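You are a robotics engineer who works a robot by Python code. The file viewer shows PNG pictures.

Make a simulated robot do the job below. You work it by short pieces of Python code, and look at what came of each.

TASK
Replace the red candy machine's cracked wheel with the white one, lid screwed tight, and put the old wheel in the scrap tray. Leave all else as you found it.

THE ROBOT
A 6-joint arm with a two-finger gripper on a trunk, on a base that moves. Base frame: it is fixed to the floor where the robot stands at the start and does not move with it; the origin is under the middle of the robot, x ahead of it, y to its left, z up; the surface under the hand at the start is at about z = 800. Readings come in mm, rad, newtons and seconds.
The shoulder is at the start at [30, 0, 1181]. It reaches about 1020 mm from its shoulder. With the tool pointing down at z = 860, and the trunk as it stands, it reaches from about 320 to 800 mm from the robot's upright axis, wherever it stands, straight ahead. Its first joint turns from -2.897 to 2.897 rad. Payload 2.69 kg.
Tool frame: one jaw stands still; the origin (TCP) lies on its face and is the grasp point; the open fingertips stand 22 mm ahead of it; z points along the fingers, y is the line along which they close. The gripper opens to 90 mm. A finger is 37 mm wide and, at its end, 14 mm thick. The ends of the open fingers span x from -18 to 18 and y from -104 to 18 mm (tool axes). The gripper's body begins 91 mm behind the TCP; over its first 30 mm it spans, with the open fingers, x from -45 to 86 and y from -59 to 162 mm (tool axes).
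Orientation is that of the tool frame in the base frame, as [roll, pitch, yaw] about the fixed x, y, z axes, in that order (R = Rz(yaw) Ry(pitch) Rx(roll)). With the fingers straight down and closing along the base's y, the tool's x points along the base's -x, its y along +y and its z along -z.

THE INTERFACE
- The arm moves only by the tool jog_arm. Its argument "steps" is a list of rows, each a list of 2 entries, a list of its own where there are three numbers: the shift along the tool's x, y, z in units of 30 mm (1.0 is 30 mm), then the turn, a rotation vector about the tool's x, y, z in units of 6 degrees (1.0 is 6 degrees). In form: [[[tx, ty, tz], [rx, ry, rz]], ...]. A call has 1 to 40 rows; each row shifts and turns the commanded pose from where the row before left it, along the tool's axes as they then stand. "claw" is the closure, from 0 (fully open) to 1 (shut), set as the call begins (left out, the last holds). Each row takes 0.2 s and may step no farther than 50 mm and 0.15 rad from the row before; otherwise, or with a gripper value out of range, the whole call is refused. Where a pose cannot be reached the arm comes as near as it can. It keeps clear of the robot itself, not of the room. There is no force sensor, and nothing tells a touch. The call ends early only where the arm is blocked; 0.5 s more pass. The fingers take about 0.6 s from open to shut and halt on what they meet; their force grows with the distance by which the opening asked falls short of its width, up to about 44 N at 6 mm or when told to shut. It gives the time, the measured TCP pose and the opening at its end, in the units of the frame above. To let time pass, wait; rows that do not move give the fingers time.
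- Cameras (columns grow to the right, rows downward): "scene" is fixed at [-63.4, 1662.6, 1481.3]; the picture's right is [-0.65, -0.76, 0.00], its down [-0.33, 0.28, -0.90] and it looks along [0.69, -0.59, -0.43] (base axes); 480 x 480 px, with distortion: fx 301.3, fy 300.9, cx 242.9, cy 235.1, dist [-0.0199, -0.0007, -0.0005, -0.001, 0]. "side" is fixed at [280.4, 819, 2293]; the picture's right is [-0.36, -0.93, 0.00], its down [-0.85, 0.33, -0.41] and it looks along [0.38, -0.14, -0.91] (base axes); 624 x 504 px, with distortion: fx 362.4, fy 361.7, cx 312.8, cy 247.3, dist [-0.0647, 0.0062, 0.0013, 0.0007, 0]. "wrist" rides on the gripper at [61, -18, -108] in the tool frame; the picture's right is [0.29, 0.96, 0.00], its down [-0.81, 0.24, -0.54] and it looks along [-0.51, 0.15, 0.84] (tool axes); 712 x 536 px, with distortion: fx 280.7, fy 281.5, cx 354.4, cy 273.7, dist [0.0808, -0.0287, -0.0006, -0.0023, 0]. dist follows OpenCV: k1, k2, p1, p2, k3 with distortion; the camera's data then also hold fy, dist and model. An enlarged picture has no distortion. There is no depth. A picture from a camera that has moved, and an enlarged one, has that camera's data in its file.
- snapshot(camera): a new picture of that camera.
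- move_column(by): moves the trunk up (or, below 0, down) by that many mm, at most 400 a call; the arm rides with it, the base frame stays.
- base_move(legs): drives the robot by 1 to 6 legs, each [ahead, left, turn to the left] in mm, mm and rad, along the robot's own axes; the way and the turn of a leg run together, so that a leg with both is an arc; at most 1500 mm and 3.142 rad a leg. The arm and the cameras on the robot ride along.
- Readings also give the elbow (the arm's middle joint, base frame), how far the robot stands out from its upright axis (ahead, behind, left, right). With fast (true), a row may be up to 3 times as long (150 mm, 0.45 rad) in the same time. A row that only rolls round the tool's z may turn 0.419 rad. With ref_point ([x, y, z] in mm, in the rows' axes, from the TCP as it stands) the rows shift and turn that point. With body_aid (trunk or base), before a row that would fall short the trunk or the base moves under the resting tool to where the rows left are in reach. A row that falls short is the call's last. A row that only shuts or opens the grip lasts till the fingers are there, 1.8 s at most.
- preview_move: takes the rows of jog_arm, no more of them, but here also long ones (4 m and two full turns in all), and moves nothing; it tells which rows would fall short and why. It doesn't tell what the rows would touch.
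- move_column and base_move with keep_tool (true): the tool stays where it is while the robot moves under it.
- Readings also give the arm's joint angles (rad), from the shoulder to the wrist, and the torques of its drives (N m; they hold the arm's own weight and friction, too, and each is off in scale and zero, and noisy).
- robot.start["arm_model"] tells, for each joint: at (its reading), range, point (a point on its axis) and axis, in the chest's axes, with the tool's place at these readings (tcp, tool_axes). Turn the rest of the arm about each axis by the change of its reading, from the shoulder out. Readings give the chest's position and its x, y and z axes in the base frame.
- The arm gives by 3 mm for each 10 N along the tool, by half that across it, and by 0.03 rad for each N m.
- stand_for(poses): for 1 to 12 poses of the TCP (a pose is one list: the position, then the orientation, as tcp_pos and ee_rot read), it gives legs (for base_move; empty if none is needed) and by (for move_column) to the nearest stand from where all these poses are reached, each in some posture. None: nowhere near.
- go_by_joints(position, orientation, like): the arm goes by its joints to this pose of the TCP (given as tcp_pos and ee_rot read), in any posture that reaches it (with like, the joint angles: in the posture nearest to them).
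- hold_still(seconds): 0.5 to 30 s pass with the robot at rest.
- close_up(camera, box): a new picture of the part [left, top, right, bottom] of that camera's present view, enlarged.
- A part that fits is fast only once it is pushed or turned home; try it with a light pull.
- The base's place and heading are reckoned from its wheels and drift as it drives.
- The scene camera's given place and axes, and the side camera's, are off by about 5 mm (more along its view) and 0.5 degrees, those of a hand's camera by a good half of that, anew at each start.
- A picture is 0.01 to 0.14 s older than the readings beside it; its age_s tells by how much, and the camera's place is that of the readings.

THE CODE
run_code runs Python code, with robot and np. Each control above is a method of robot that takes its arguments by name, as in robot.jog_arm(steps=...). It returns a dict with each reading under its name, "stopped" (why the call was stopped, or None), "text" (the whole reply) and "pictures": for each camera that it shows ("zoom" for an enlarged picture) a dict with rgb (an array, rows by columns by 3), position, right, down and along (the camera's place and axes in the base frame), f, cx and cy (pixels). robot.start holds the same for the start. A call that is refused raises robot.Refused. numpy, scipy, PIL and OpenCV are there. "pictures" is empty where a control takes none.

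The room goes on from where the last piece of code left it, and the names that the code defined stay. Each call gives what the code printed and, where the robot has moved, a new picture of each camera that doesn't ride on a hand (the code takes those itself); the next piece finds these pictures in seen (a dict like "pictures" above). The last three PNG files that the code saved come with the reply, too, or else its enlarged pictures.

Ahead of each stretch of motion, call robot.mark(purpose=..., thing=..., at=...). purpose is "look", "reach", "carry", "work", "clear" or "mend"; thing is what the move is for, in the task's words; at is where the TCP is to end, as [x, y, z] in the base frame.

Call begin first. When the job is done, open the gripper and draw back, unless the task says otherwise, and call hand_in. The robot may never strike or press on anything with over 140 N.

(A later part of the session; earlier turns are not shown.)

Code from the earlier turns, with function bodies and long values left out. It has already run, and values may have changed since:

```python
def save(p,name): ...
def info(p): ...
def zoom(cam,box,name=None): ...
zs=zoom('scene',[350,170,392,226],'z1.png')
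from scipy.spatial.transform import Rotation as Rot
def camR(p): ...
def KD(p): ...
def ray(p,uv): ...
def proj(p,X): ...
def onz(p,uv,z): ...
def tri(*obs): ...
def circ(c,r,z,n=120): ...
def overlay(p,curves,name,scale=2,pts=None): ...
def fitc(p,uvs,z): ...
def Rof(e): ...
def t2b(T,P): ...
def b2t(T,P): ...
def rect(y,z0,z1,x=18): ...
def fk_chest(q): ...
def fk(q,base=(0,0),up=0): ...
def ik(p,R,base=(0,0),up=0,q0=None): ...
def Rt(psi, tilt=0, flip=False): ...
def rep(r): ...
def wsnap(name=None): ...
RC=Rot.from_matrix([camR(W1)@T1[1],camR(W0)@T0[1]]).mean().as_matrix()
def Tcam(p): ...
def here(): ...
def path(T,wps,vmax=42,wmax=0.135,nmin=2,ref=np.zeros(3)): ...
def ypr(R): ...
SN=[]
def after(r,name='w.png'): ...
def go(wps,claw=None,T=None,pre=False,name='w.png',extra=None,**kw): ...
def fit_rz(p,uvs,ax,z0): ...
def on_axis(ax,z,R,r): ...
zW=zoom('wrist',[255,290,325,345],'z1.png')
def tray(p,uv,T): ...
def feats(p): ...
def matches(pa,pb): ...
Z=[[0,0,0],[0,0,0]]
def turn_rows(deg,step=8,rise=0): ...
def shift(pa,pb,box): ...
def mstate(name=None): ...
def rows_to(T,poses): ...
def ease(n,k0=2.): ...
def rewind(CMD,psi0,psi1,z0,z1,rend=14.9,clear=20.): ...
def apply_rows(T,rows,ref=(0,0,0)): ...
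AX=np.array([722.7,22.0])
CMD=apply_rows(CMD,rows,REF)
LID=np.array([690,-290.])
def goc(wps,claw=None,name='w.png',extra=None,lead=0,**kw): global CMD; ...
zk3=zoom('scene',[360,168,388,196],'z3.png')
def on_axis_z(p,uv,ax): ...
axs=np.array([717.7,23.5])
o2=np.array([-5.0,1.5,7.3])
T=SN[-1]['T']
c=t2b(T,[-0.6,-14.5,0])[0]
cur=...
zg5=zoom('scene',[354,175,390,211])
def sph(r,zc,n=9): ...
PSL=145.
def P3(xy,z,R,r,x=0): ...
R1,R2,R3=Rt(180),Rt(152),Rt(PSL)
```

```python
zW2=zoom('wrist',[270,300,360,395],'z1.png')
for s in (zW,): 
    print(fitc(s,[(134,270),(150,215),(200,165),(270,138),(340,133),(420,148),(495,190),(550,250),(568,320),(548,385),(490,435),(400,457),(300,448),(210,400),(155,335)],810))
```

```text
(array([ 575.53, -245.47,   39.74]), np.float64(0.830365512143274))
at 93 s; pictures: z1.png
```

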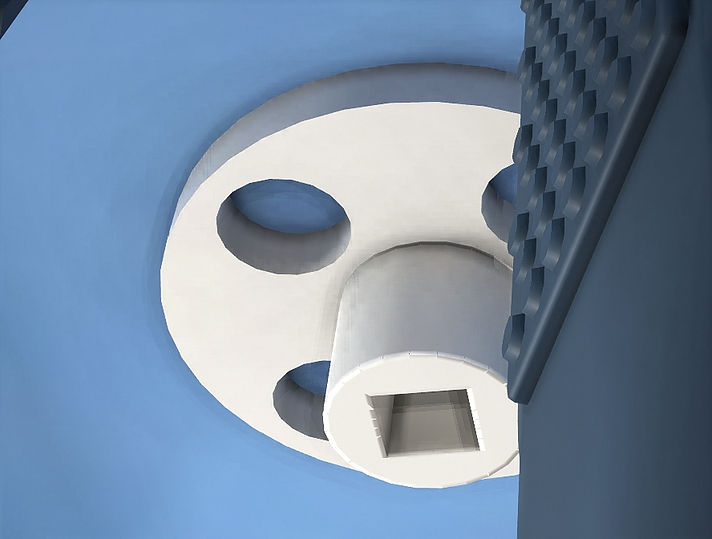

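```python
DC=np.array([2.3,0.6,0.])
def cor(p):
    q=dict(p); R=camR(p).T@RC; q['position']=np.array(p['position'])+R@DC; return q
A=[(291,348),(365,349),(371,404),(299,403)]; B=[(368,396),(471,388),(485,450),(386,457)]
print([onz(cor(zW),a,830)[:2] for a in A]); print([onz(cor(zW2),a,830)[:2] for a in B])
for k in range(4):
    print(k,[tri((cor(zW),A[i]),(cor(zW2),B[(i+k)%4])) for i in range(4)])
for z in [808,810,812]:
    print(z,fitc(cor(zW2),[(161,270),(175,220),(230,165),(300,128),(380,106),(450,103),(515,113),(170,335),(215,395),(280,442),(345,468)],z))
    print(z,fitc(cor(zW),[(134,270),(150,215),(200,165),(270,138),(340,133),(420,148),(495,190),(550,250),(568,320),(548,385),(490,435),(400,457),(300,448),(210,400),(155,335)],z))
```

```text
[array([ 571.96, -235.62]), array([ 584.81, -238.27]), array([ 581.93, -251.24]), array([ 569.24, -248.61])]
[array([ 584.4 , -239.75]), array([ 581.53, -253.37]), array([ 568.83, -250.73]), array([ 571.77, -237.27])]
0 [(array([ 573.33, -236.71,  824.92]), array([3.79, 3.79])), (array([ 577.12, -249.02,  821.41]), array([3.86, 3.86])), (array([ 579.38, -252.21,  833.47]), array([4.29, 4.29])), (array([ 575.08, -240.75,  836.1 ]), array([2.78, 2.78]))]
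1 [(array([ 565.56, -246.88,  816.39]), array([0.27, 0.27])), (array([ 575.78, -248.44,  826.51]), array([7.76, 7.76])), (array([ 585.56, -243.25,  840.1 ]), array([1.06, 1.06])), (array([ 577.37, -240.74,  832.32]), array([6.79, 6.79]))]
2 [(array([ 564.  , -246.31,  821.51]), array([3.86, 3.86])), (array([ 582.12, -239.28,  833.37]), array([4.33, 4.33])), (array([ 587.59, -243.27,  836.29]), array([2.75, 2.75])), (array([ 569.85, -250.66,  824.14]), array([3.48, 3.48]))]
3 [(array([ 571.15, -236.72,  829.06]), array([0.35, 0.35])), (array([ 584.05, -239.3 ,  829.2 ]), array([0.4, 0.4])), (array([ 580.87, -252.77,  828.8 ]), array([0.51, 0.51])), (array([ 568.14, -250.13,  828.83]), array([0.52, 0.52]))]
808 (array([ 574.43, -244.18,   40.23]), np.float64(0.5602433848207227))
808 (array([ 576.2 , -245.35,   39.95]), np.float64(0.8346508316588555))
810 (array([ 576.5 , -245.12,   39.74]), np.float64(0.5534565049558964))
810 (array([ 577.11, -243.7 ,   39.74]), np.float64(0.8303837944461492))
812 (array([ 578.57, -246.06,   39.25]), np.float64(0.546669624926686))
812 (array([ 578.01, -242.06,   39.54]), np.float64(0.826116756818486))
at 93 s; pictures: none, as the robot has not moved
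```

```python
WW=np.array([576.0,-244.7])
print(fit_rz(cor(zW2),[(430,63),(350,72),(270,105),(210,160),(500,68)],WW,802))
p=goc([(P3(LID,843.0,R3,14.5),R3)],vmax=9)
zl=zoom('scene',[385,185,415,218],'z2.png')
```

```text
(array([ 38.07, 798.91]), np.float64(0.2627740747676981))
4 rows; every row is in reach
stopped None t 94.1 tcp [681.9, -299.3, 846.5] rot [3.137, 0.004, -0.611] w 28.5
  q [-0.08, 0.969, 0.0, 1.651, 0.0, 0.541, -2.445] tq [-2.84, -27.02, -1.88, -1.19, 0.5, -0.09, 0.34] base [89.1, -347.1, 0.011] trunk [-250.0, 290.0]
  # 21 cam-based tcp [ 680.99 -300.09  845.42] tilt/yaw [  0.3   -0.11 145.19] read-cam [0.91 0.79 1.08]
  cmd [ 681.68 -301.88  843.  ] cam-cmd [-0.69  1.79  2.42] [-0.18  0.26  0.19]
at 94 s; pictures: scene, side, w.png, z2.png
```

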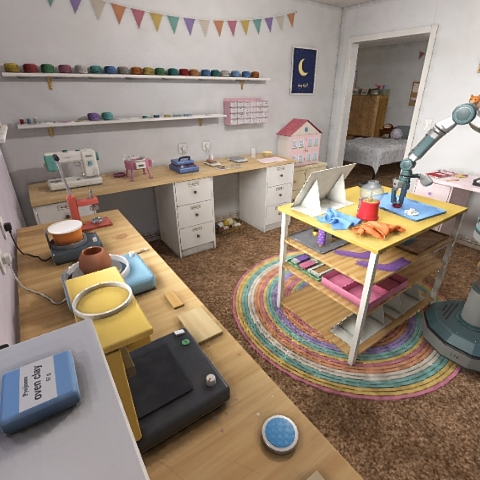

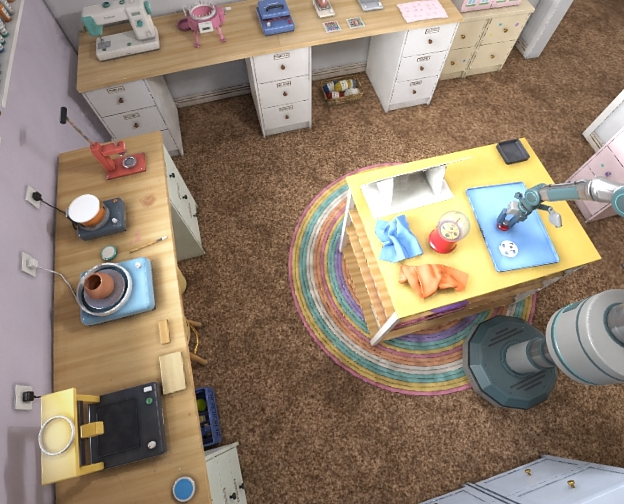

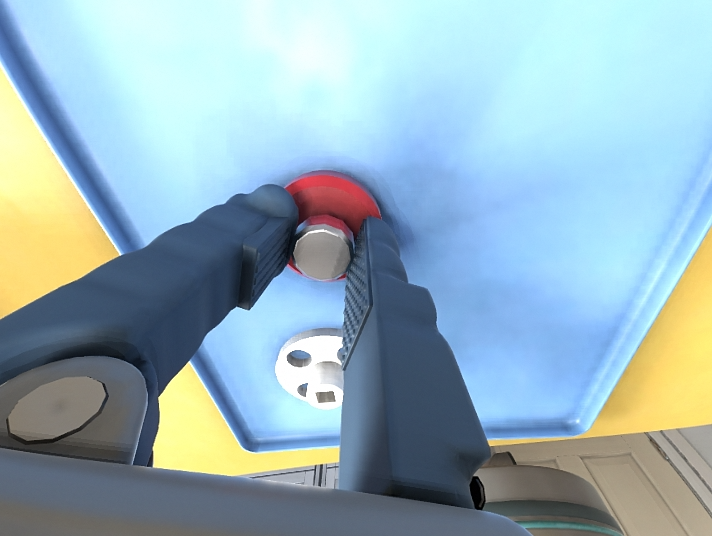

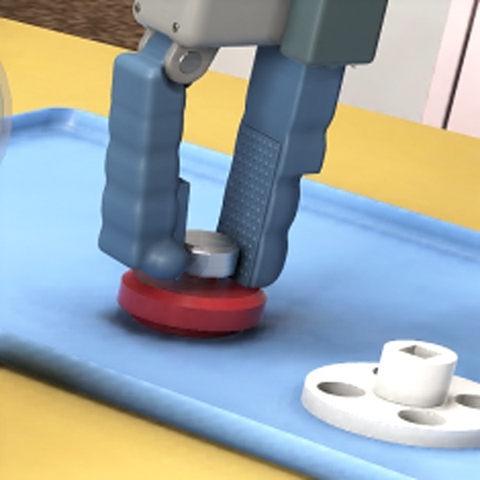

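```python
LIDT=SN[-1]['T']; LIDCMD=CMD
PSG=95.; RG=Rt(PSG)
AX=np.array([722.7,22.0])
robot.mark(purpose='clear',thing="the lid",at=list(P3(LID,880,R3,17)))
r=robot.jog_arm(steps=[Z],claw=0.22)
robot.mark(purpose='reach',thing="the glass globe's neck",at=list(P3(AX,1032,RG,27.5)))
p=goc([(P3(LID,885,R3,18),R3),(P3((700,-200),1010,Rt(128),24),Rt(128)),(P3((715,-60),1075,Rt(103),30),Rt(103)),(P3(AX,1064,RG,33),RG)],vmax=42)
zN=zoom('wrist',[170,110,420,330],'z1.png'); zl=zoom('scene',[385,185,415,218],'z2.png')
```

```text
13 rows; every row is in reach
stopped None t 97.9 tcp [689.0, 23.6, 1062.7] rot [3.133, -0.01, -1.483] w 69.6
  q [-0.56, 0.878, 0.0, 1.121, 0.003, 1.164, -1.096] tq [-1.72, -32.43, -1.93, -6.01, 0.45, 0.11, 0.38] base [89.1, -347.1, 0.011] trunk [-250.0, 290.0]
  # 22 cam-based tcp [ 688.24   21.67 1061.71] tilt/yaw [ 0.31  0.47 95.19] read-cam [0.76 1.93 0.99]
  cmd [ 689.83   19.12 1064.  ] cam-cmd [-1.58  2.54 -2.29] [-0.49  0.27  0.19]
at 98 s; pictures: scene, side, w.png, z1.png, z2.png
```

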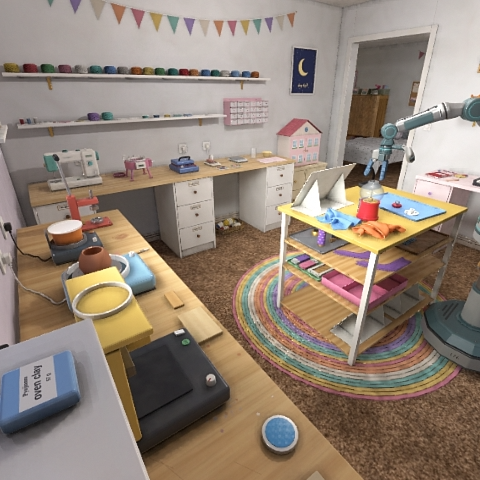

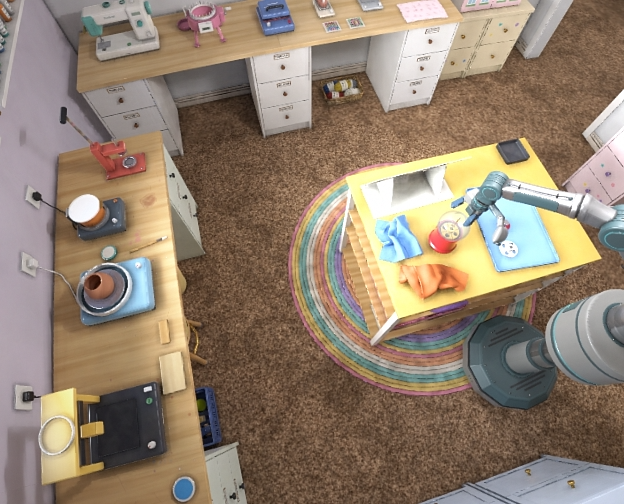

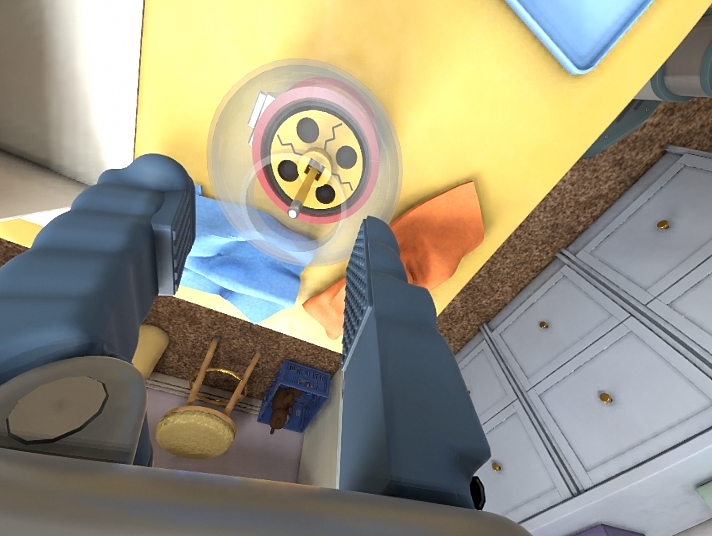

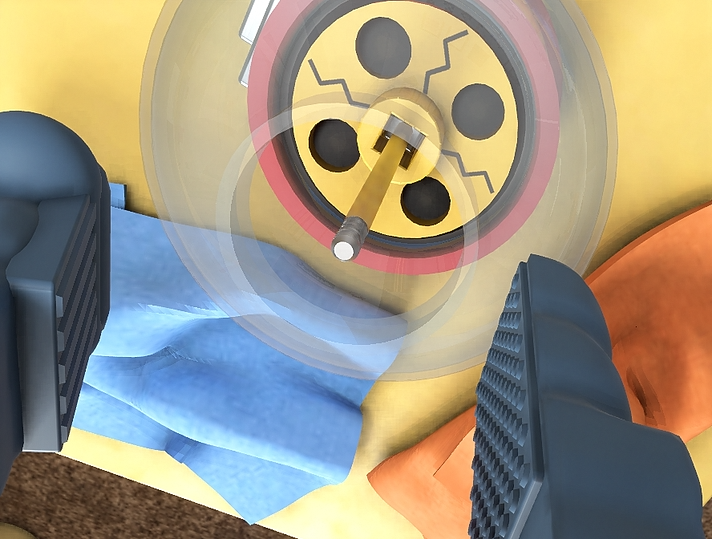

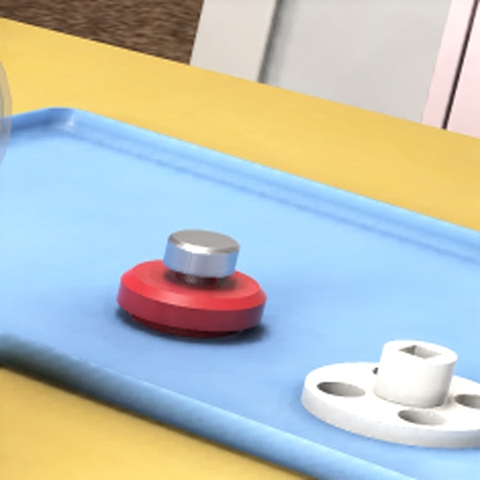

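```python
zN2=zoom('wrist',[235,135,365,275],'z1.png'); zN3=zoom('wrist',[280,135,345,200],'z2.png')
T=SN[-1]['T']
print('rod top',onz(cor(zN),(344,251),1030),b2t(T,onz(cor(zN),(344,251),1030)))
print('holes',[onz(cor(zN),u,906.5)[:2] for u in [(383.5,47.5),(478,110.5),(425,199),(334,145)]])
overlay(cor(zN2),[circ(AX,27.5,1023.7),circ(AX,25,1023.7),circ(AX,27.5,1010),circ(AX,2,1030)],'z3.png')
```

```text
rod top [ 721.33   20.1  1030.  ] [[  4.29 -32.98  31.56]]
holes [array([736.09,  -1.87]), array([699.48,   4.88]), array([706.73,  41.31]), array([743.35,  34.98])]
at 98 s; pictures: z1.png, z2.png, z3.png
```

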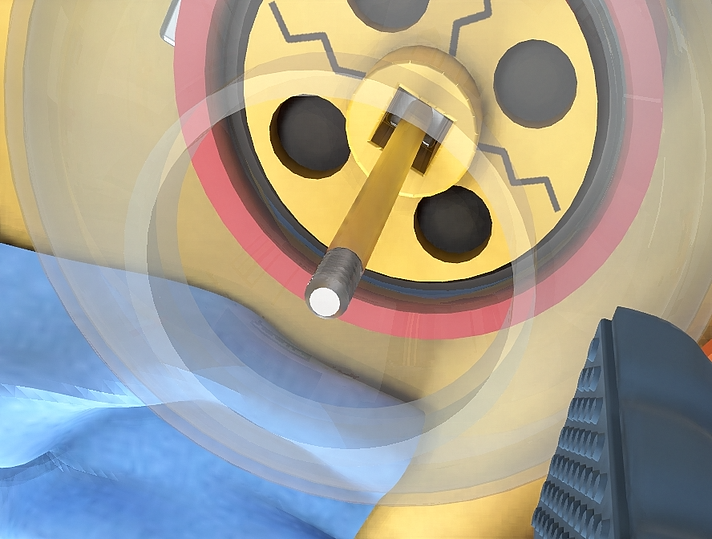

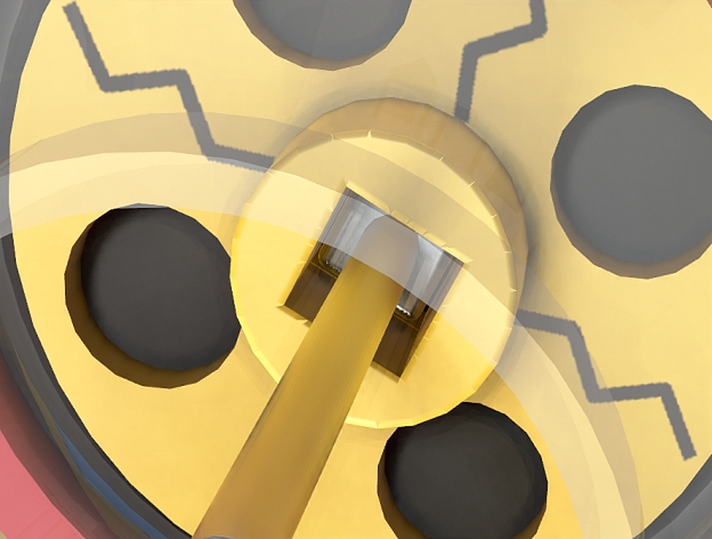

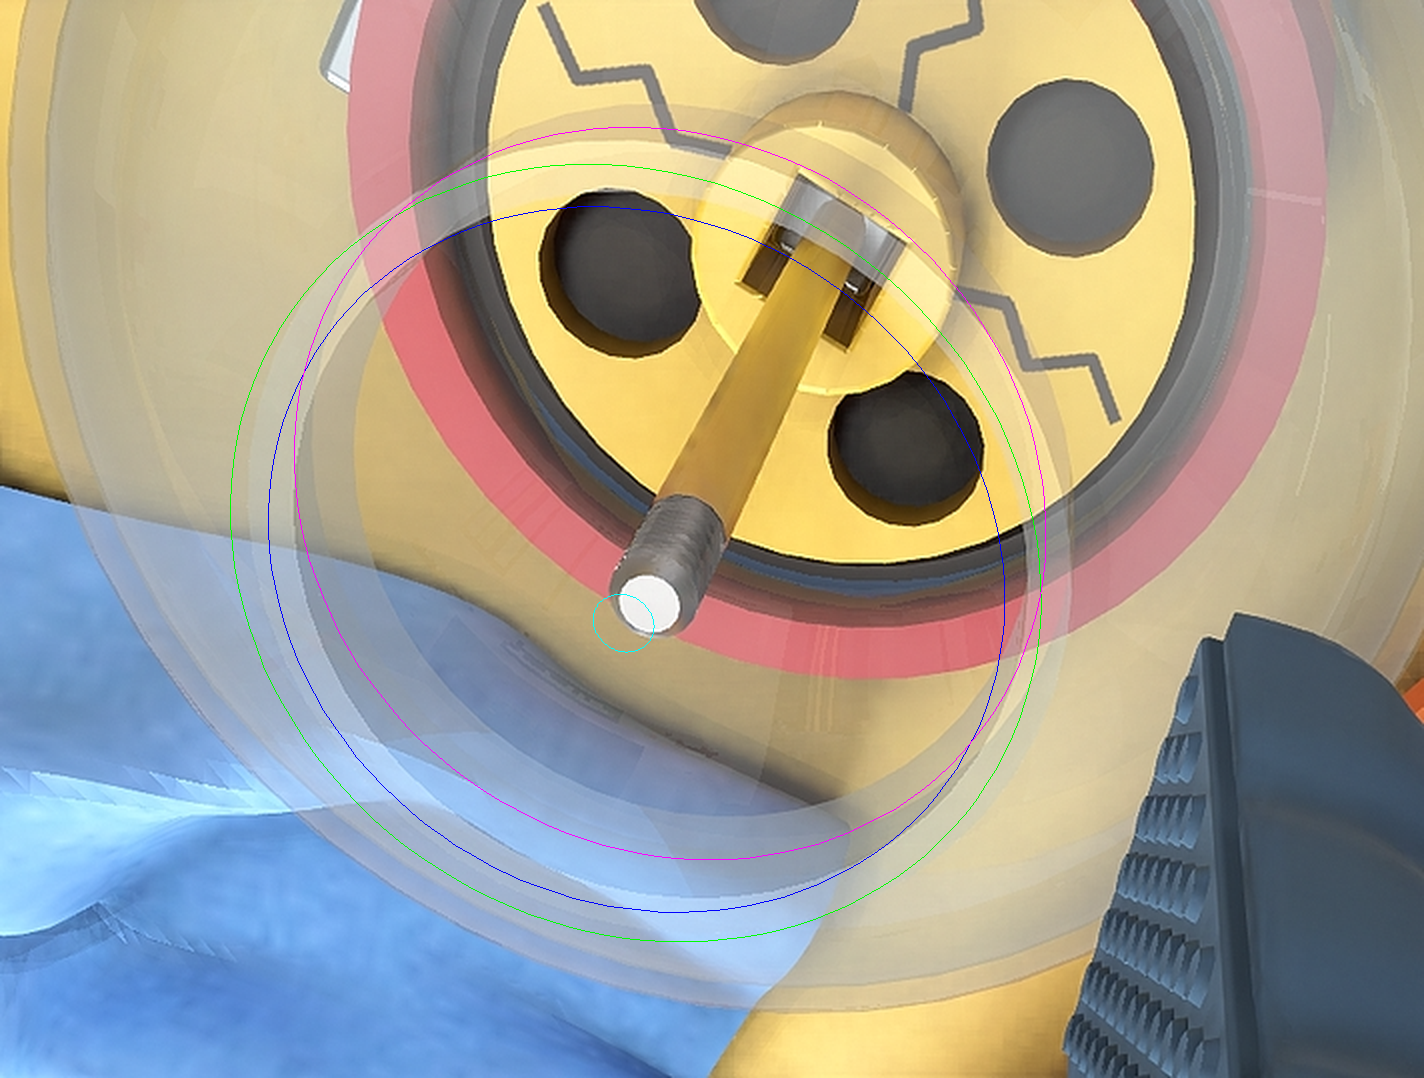

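```python
def Rmeas(s):
    return Rot.from_matrix([s['T'][1],Rof(s['r']['ee_rot'])]).mean(weights=[2,1]).as_matrix()
Rm=Rmeas(SN[-1]); pm=np.array([*AX,1030])-Rm@np.array([3.9,-33.0,32.2]); print(pm)
CMD=(pm,Rm)
p=goc([(P3(AX,1040,RG,30.5),RG),(P3(AX,1031.3,RG,27.9),RG)],vmax=10)
zN4=zoom('wrist',[170,130,420,350],'z1.png'); zk4=zoom('scene',[358,168,388,198],'z2.png')
```

```text
[ 689.67   23.23 1062.38]
6 rows; every row is in reach
stopped None t 100.0 tcp [695.2, 17.4, 1032.7] rot [-3.14, 0.01, -1.478] w 69.6
  q [-0.545, 0.906, 0.0, 1.152, 0.019, 1.089, -1.121] tq [-1.08, -30.95, -1.94, -5.89, 0.33, 0.03, 0.36] base [89.1, -347.1, 0.011] trunk [-250.0, 290.0]
  # 23 cam-based tcp [ 694.88   17.19 1031.39] tilt/yaw [-0.21 -0.61 95.14] read-cam [0.32 0.21 1.31]
  cmd [ 694.91   19.57 1031.3 ] cam-cmd [-0.02 -2.38  0.09] [ 0.63 -0.15  0.14]
at 100 s; pictures: scene, side, w.png, z1.png, z2.png
```

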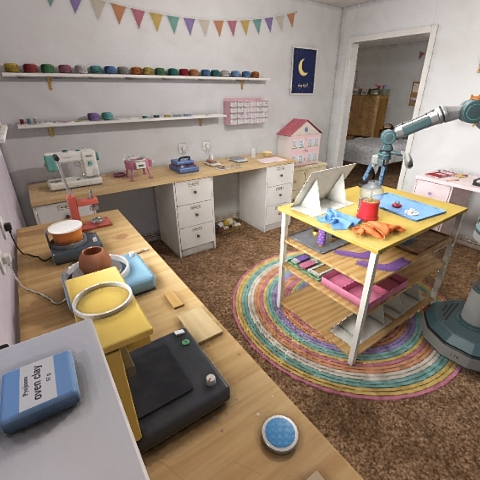

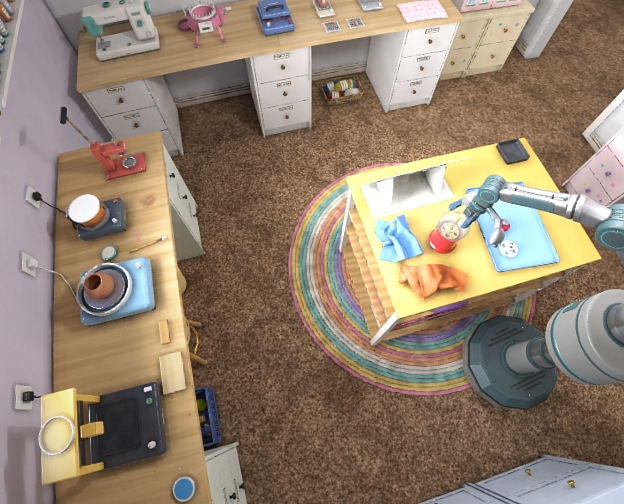

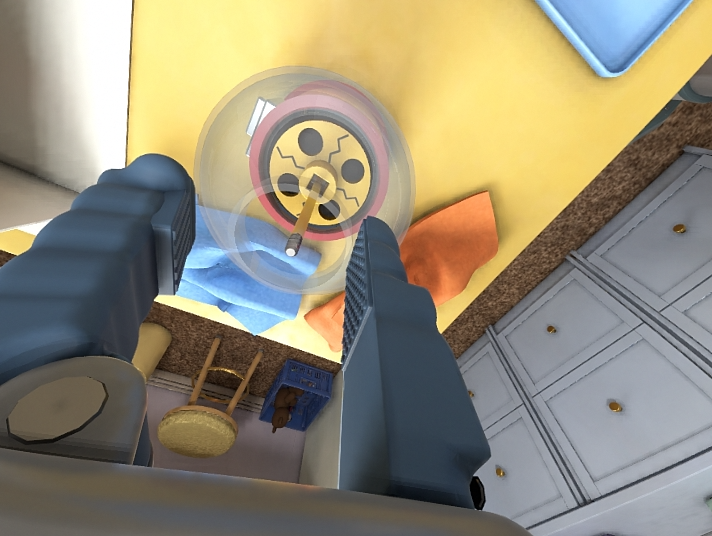

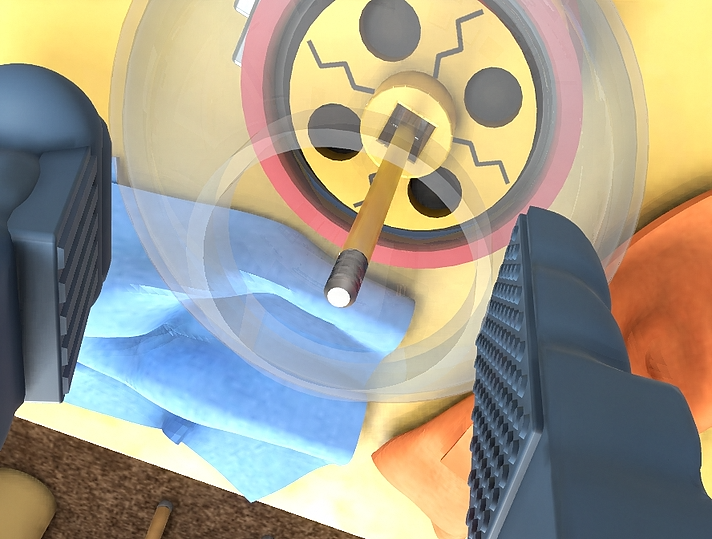

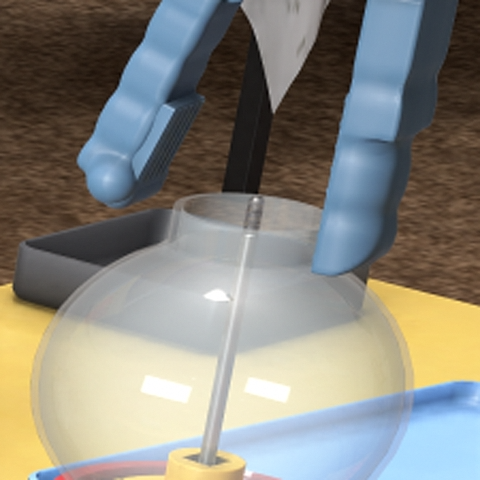

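```python
T=SN[-1]['T']
X=onz(cor(zN4),(339,297),1030); print('rod top in tool',b2t(T,X),X)
print('holes',np.mean([onz(cor(zN4),u,906.5)[:2] for u in [(389.5,29),(493.5,96.5),(433.5,191),(336,131)]],0))
# scene picture: overlay a grid in the tool's y-z plane at the near end of the fingers
o2=np.array([-5.0,1.5,7.3])
Tw=(np.array([*AX,1030])-T[1]@b2t(T,X)[0]+o2,T[1])
cur=[t2b(Tw,[[-15.5,5,z],[-15.5,-90,z]]) for z in (0,10,20)]+[t2b(Tw,[[-15.5,y,-80],[-15.5,y,22]]) for y in (0,-55,-70)]+[circ(AX,27.5,1023.7)+o2]
zk5=zoom('scene',[358,156,396,194]); overlay(zk5,cur,'z1.png')
```

```text
rod top in tool [[ -0.37 -27.53   1.49]] [ 722.27   20.04 1030.  ]
holes [722.25  20.17]
at 100 s; pictures: z1.png
```

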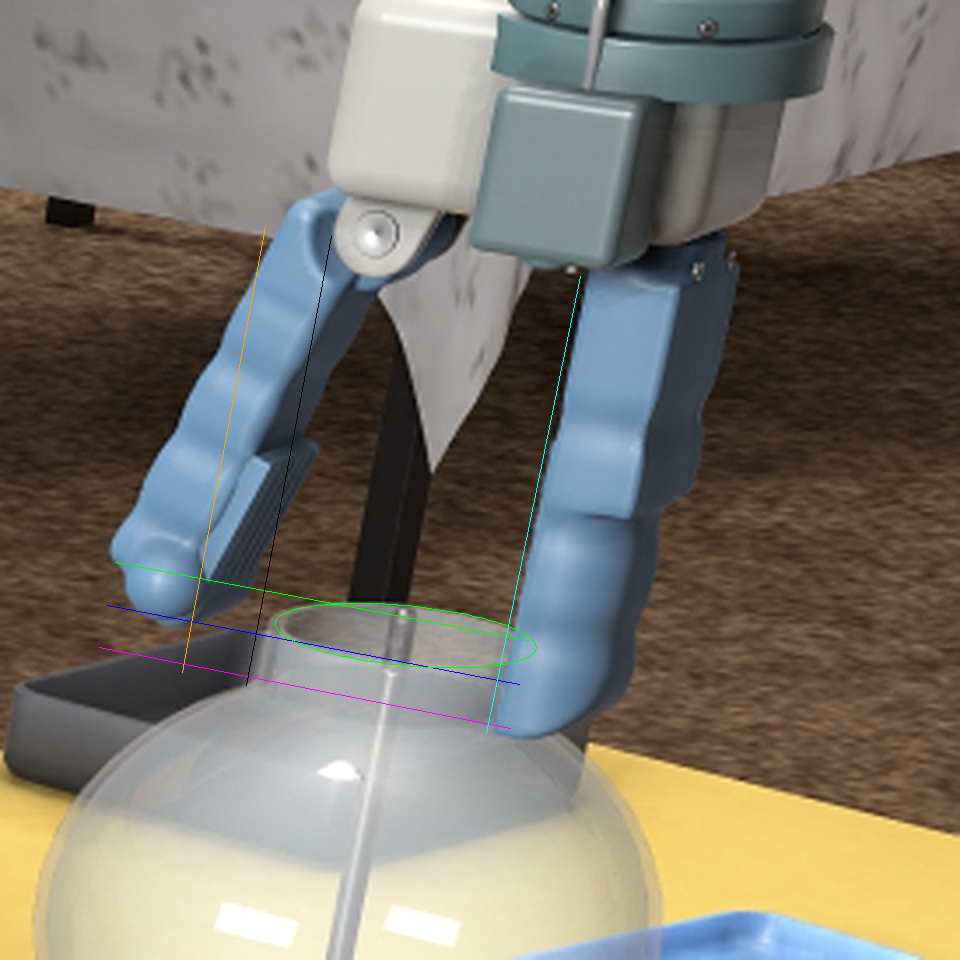

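```python
rows=[[[0,0,0],[-1.6/6,0,0]]]
r=robot.jog_arm(steps=rows,ref_point=[0,0,8]); CMD=apply_rows(CMD,rows,[0,0,8])
robot.mark(purpose='carry',thing="the glass globe, to the blue tray",at=[782,-322,935])
r=robot.jog_arm(steps=[Z],claw=0.455); p=after(r)
GT=SN[-1]['T']; GCMD=CMD
zN5=zoom('wrist',[170,130,420,350],'z1.png'); zk4=zoom('scene',[358,168,388,198],'z2.png')
print(b2t(GT,onz(cor(zN5),(339,297),1030)))
```

```text
stopped None t 101.7 tcp [695.7, 17.6, 1033.0] rot [3.117, 0.005, -1.478] w 55.2
  q [-0.543, 0.925, 0.0, 1.112, 0.024, 1.136, -1.124] tq [-1.59, -30.33, -1.87, -5.36, 0.32, 0.36, 0.37] base [89.1, -347.1, 0.011] trunk [-250.0, 290.0]
  # 24 cam-based tcp [ 695.49   18.92 1032.54] tilt/yaw [ 1.42 -0.23 95.35] read-cam [ 0.21 -1.32  0.46]
[[ -0.58 -27.56   1.86]]
at 102 s; pictures: scene, side, w.png, z1.png, z2.png
```

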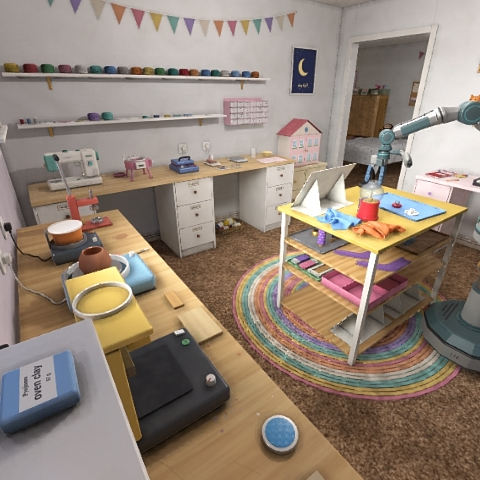

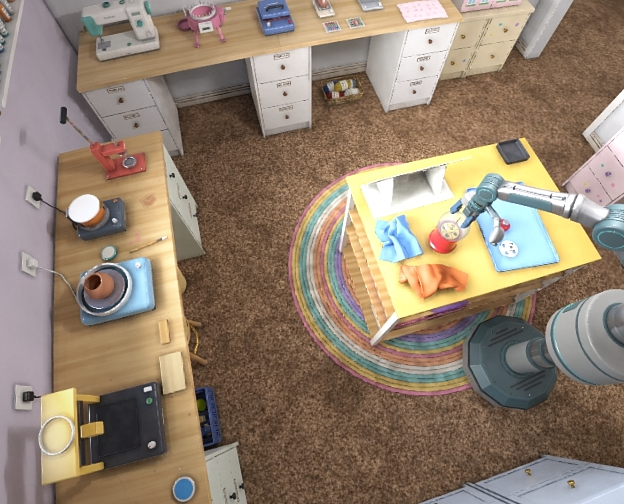

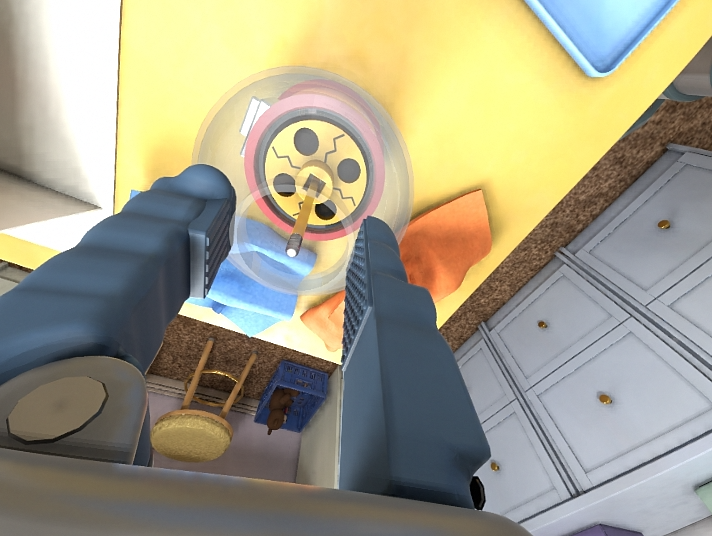

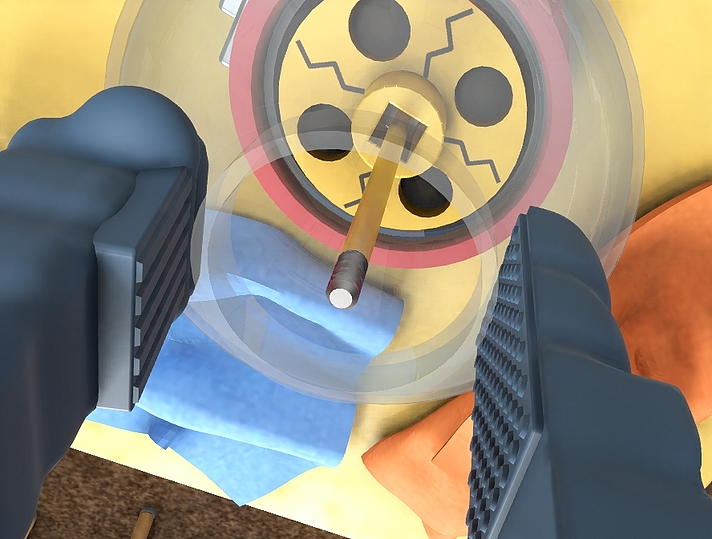

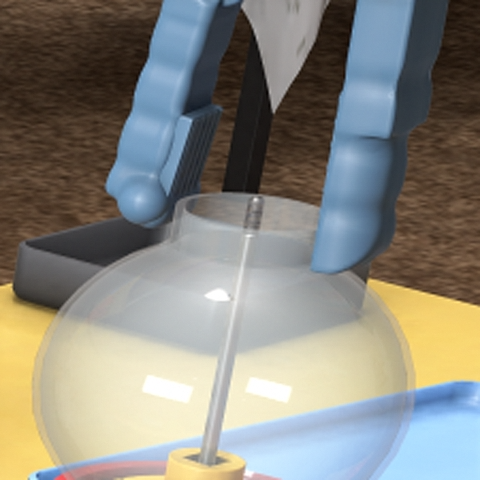

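```python
p=goc([(CMD[0]+[0,0,30],CMD[1])],vmax=9)
zN6=zoom('wrist',[170,130,420,350],'z1.png'); zk6=zoom('scene',[352,165,394,213],'z2.png'); mstate()
```

```text
6 rows; every row is in reach
stopped None t 103.2 tcp [694.2, 18.2, 1061.9] rot [3.117, 0.003, -1.478] w 55.2
  q [-0.543, 0.894, 0.0, 1.091, 0.023, 1.189, -1.122] tq [-1.69, -33.29, -2.01, -6.44, 0.37, 0.2, 0.39] base [89.1, -347.1, 0.011] trunk [-250.0, 290.0]
  # 25 cam-based tcp [ 693.57   16.1  1060.9 ] tilt/yaw [ 1.44 -0.1  95.26] read-cam [0.63 2.1  1.  ]
  cmd [ 695.13   19.59 1061.3 ] cam-cmd [-1.56 -3.49 -0.4 ] [ 0.11 -0.15  0.26]
{'footL': ((0.12), (0.08)), 'footR': ((0.37), (-0.15)), 'coin': ((-0.24), (0.49)), 'wheel': ((0.63), (0.15)), 'lidR': ((12.0), (-7.39)), 'lidL': ((-5.48), (12.0)), 'globeR': ((12.0), (-2.4)), 'tray': ((-8.23), (-2.74))}
at 103 s; pictures: scene, side, w.png, z1.png, z2.png
```

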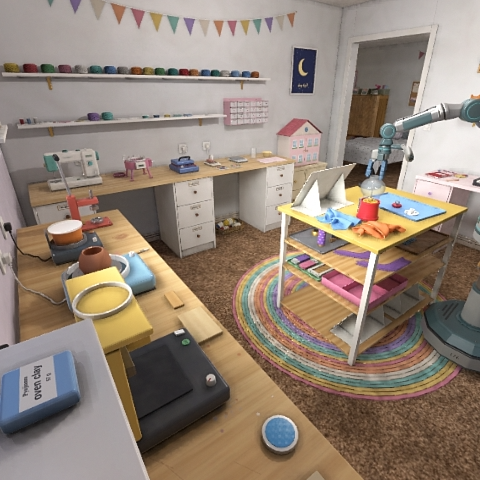

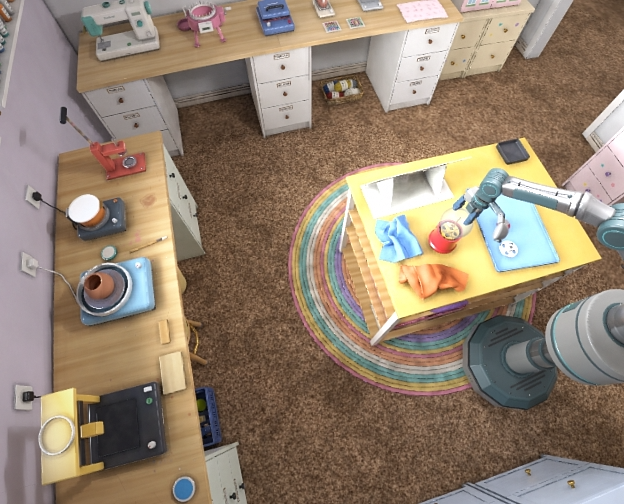

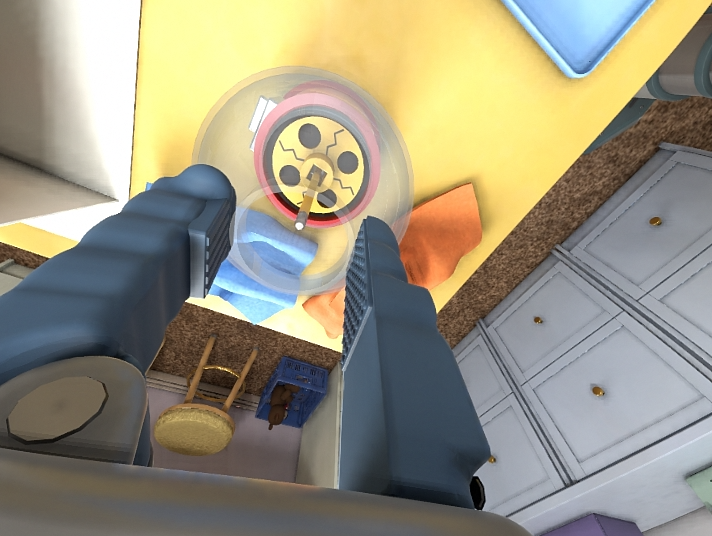

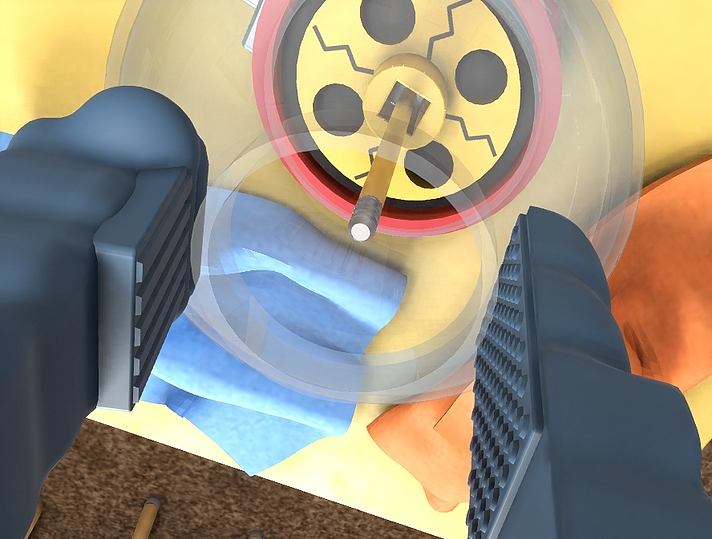

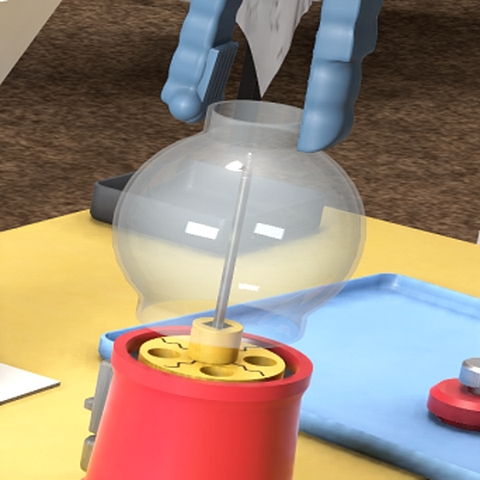

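```python
zb_=on_axis_z(zk6,(220,329),axs); print('globe bottom',zb_[0]-7.3)
GH=1061.3-(zb_[0]-7.3); print(GH)
GL=np.array([808,-322.]); RGt=CMD[1]; offG=GCMD[0][:2]-AX
def PG(xy,z): return np.array([xy[0]+offG[0],xy[1]+offG[1],z])
p=goc([(PG(AX,1150),RGt),(PG(AX+[2,-8],1185),RGt),(PG((745,-90),1180),RGt),(PG((798,-290),1030),RGt),(PG(GL,965),RGt)],vmax=30)
zN7=zoom('wrist',[170,130,420,350],'z1.png'); zk7=zoom('scene',[365,170,413,218],'z2.png')
```

```text
globe bottom 924.8564043012399
136.44359569876008
23 rows; every row is in reach
stopped None t 108.3 tcp [780.6, -327.0, 962.1] rot [3.117, 0.003, -1.48] w 54.6
  q [-0.028, 0.965, 0.0, 1.241, 0.002, 0.974, -1.628] tq [-2.45, -33.26, -1.99, -6.08, 0.33, 0.24, 0.43] base [89.1, -347.1, 0.011] trunk [-250.0, 290.0]
  # 26 cam-based tcp [ 780.72 -326.92  962.01] tilt/yaw [ 1.48 -0.18 95.21] read-cam [-0.12 -0.08  0.09]
  cmd [ 780.43 -324.41  965.  ] cam-cmd [ 0.29 -2.51 -2.99] [ 0.19 -0.1   0.21]
at 108 s; pictures: scene, side, w.png, z1.png, z2.png
```

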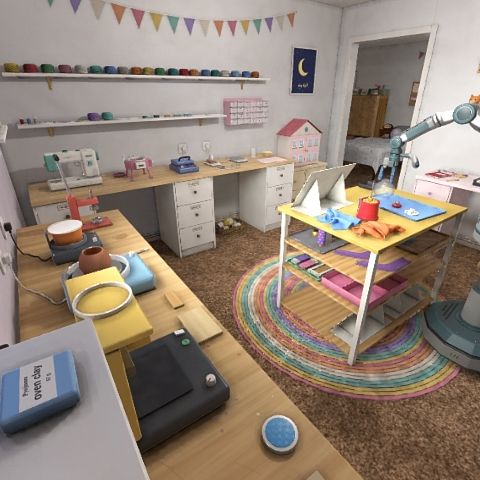

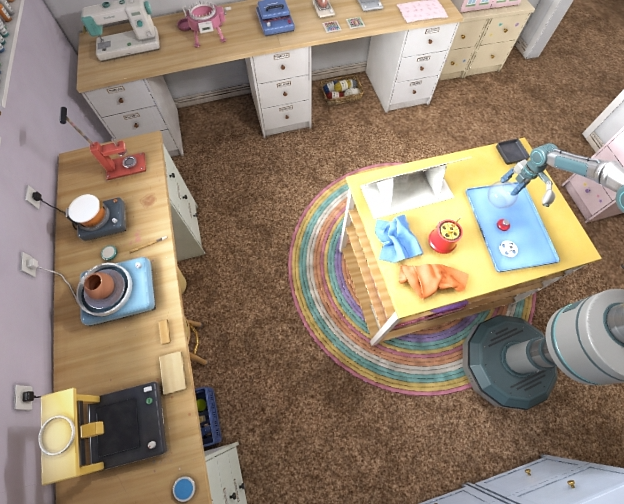

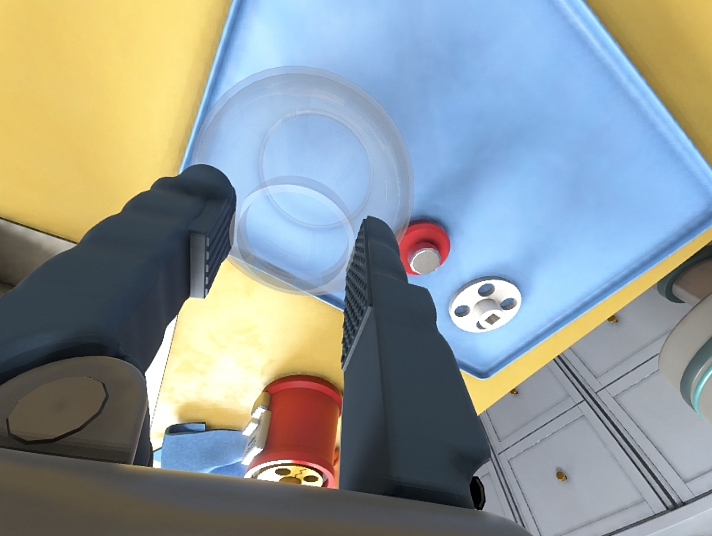

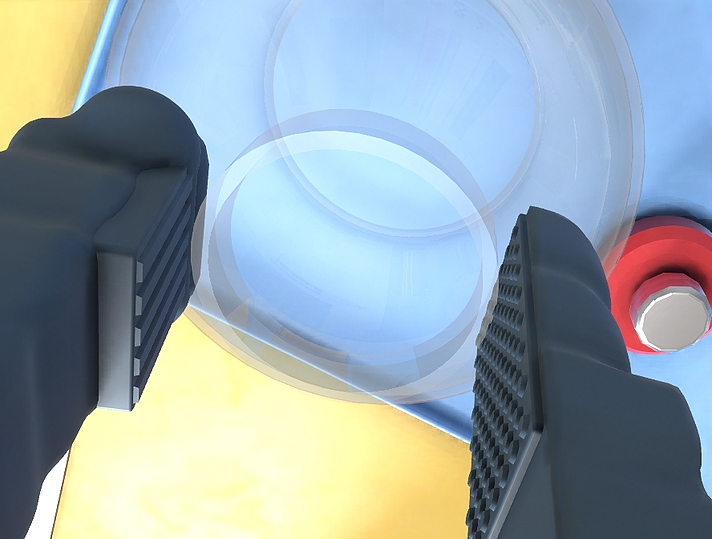

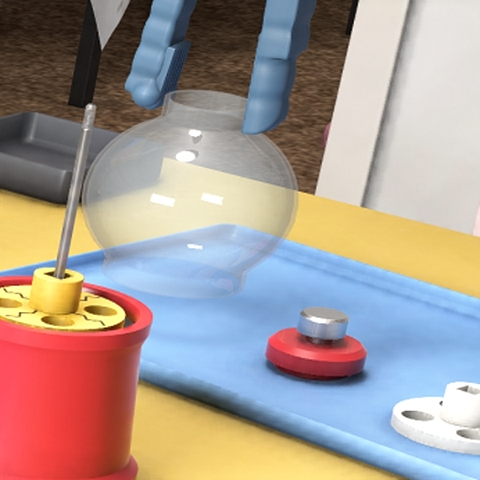

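```python
def rebase(dp,drot):
    global CMD
    CMD=(CMD[0]+np.array(dp,float),Rot.from_rotvec(np.radians(drot)).as_matrix()@CMD[1])
rebase([0.2,-2.5,-3.0],[0.4,-0.1,0.22])
p=goc([(np.r_[CMD[0][:2],938.3],CMD[1])],vmax=7)
zk7=zoom('scene',[365,170,413,218],'z2.png')
```

```text
6 rows; every row is in reach
stopped None t 109.6 tcp [779.3, -324.7, 939.5] rot [3.117, 0.003, -1.478] w 54.6
  q [-0.03, 0.997, 0.0, 1.244, 0.002, 0.939, -1.628] tq [-2.31, -33.95, -1.85, -5.44, 0.36, 0.08, 0.41] base [89.1, -347.1, 0.011] trunk [-250.0, 290.0]
  # 27 cam-based tcp [ 779.43 -325.53  940.16] tilt/yaw [ 1.46 -0.06 95.36] read-cam [-0.13  0.83 -0.66]
  cmd [ 780.63 -326.91  938.3 ] cam-cmd [-1.2   1.39  1.86] [-0.33 -0.03  0.14]
at 110 s; pictures: scene, side, w.png, z2.png
```

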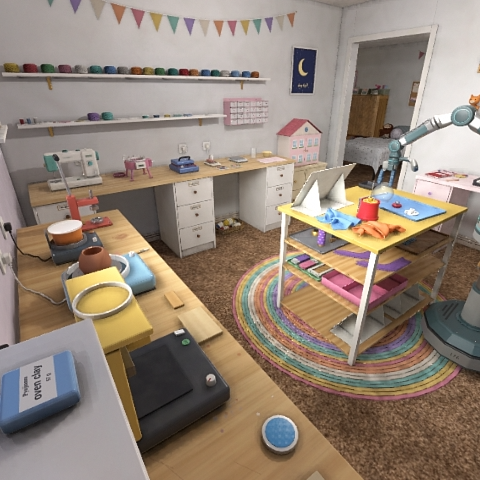

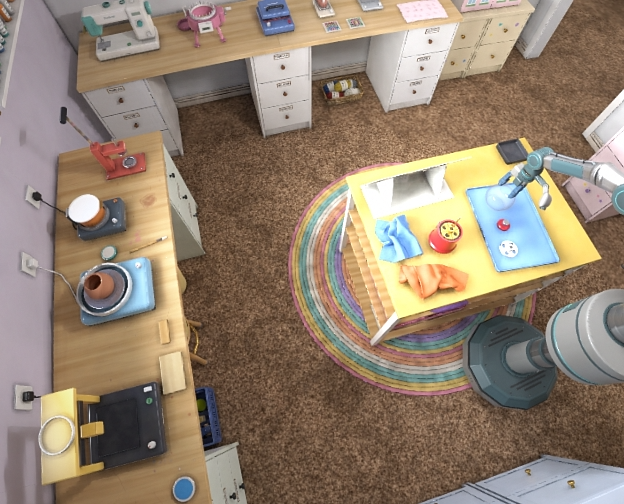

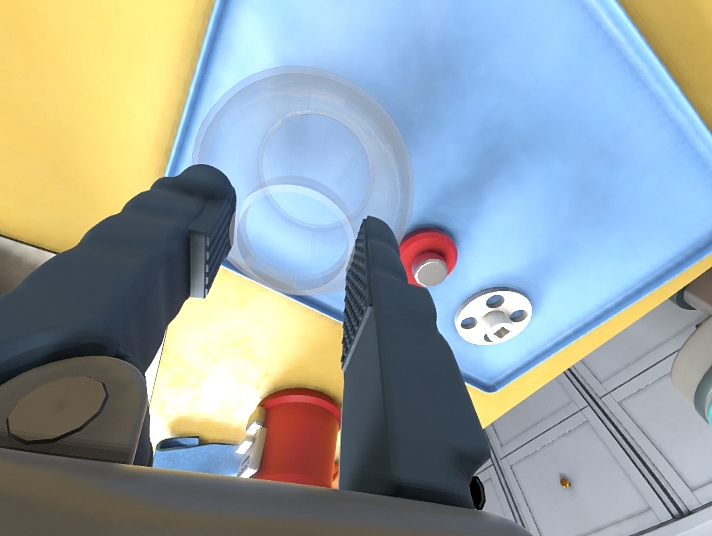

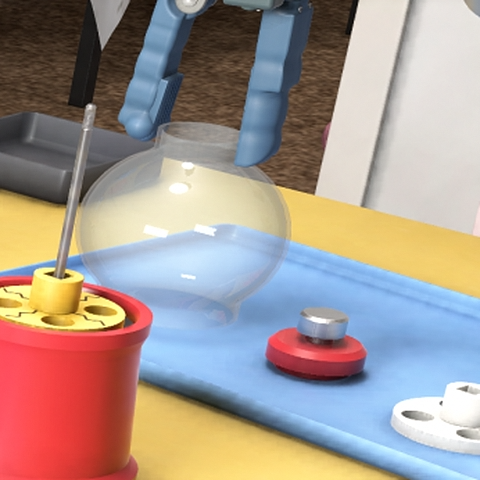

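```python
p=goc([(CMD[0]+[0,0,-2.5],CMD[1])],vmax=7,nmin=1)
zk8=zoom('scene',[365,170,413,218],'z2.png'); print(shift(zk7,zk8,(230,140,295,260)),shift(zk7,zk8,(120,100,170,145)))
```

```text
1 rows; every row is in reach
stopped None t 110.2 tcp [779.5, -324.9, 938.2] rot [3.117, 0.003, -1.478] w 54.6
  q [-0.03, 0.998, 0.0, 1.244, 0.002, 0.935, -1.628] tq [-1.89, -33.06, -1.77, -5.32, 0.33, 0.06, 0.39] base [89.1, -347.1, 0.011] trunk [-250.0, 290.0]
  # 28 cam-based tcp [ 779.34 -327.07  937.85] tilt/yaw [ 1.46 -0.14 95.34] read-cam [0.16 2.17 0.35]
  cmd [ 780.63 -326.91  935.8 ] cam-cmd [-1.29 -0.16  2.05] [-0.25 -0.02  0.12]
(array([-0.42,  0.15]), 0.986) (array([-0.17,  3.29]), 0.978)
at 110 s; pictures: scene, side, w.png, z2.png
```

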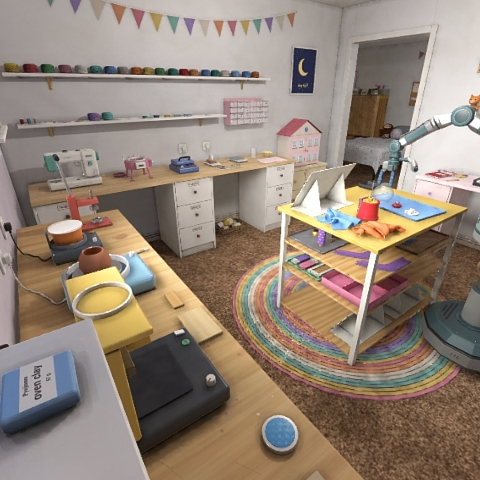

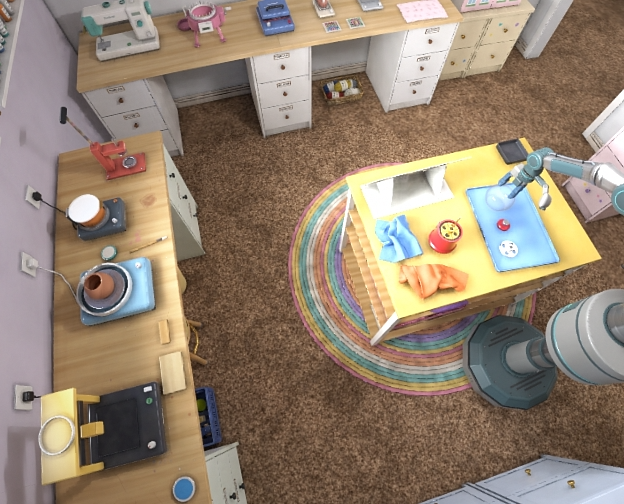

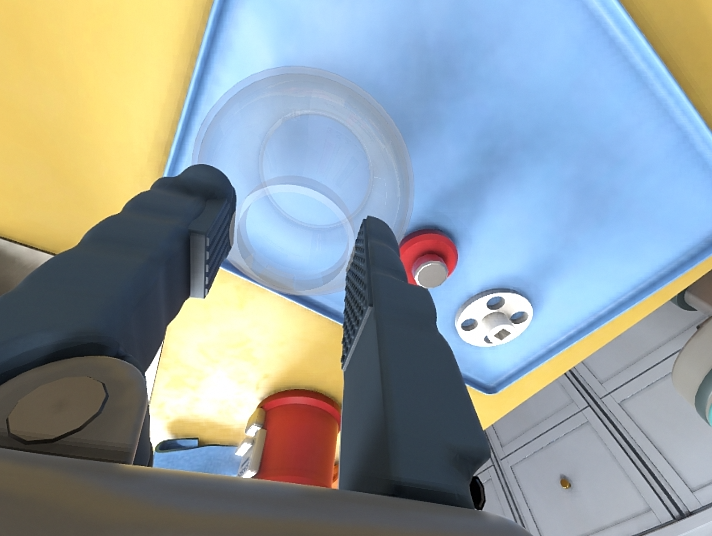

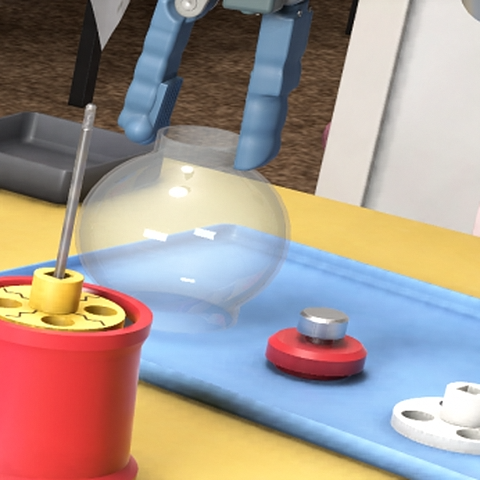

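```python
p=goc([(CMD[0]+[0,0,-1.5],CMD[1])],vmax=7,nmin=1)
zk9=zoom('scene',[365,170,413,218],'z2.png'); print(shift(zk8,zk9,(120,100,170,145)))
```

```text
1 rows; every row is in reach
stopped None t 110.6 tcp [780.8, -324.3, 936.9] rot [3.117, 0.003, -1.478] w 54.6
  q [-0.03, 1.002, 0.0, 1.241, 0.002, 0.937, -1.628] tq [-2.42, -33.77, -1.78, -5.41, 0.32, 0.08, 0.42] base [89.1, -347.1, 0.011] trunk [-250.0, 290.0]
  # 29 cam-based tcp [ 780.33 -325.75  936.29] tilt/yaw [ 1.45 -0.18 95.26] read-cam [0.47 1.45 0.61]
  cmd [ 780.63 -326.91  934.3 ] cam-cmd [-0.3   1.16  1.99] [-0.21 -0.03  0.04]
(array([-1.15,  1.62]), 0.989)
at 111 s; pictures: scene, side, w.png, z2.png
```

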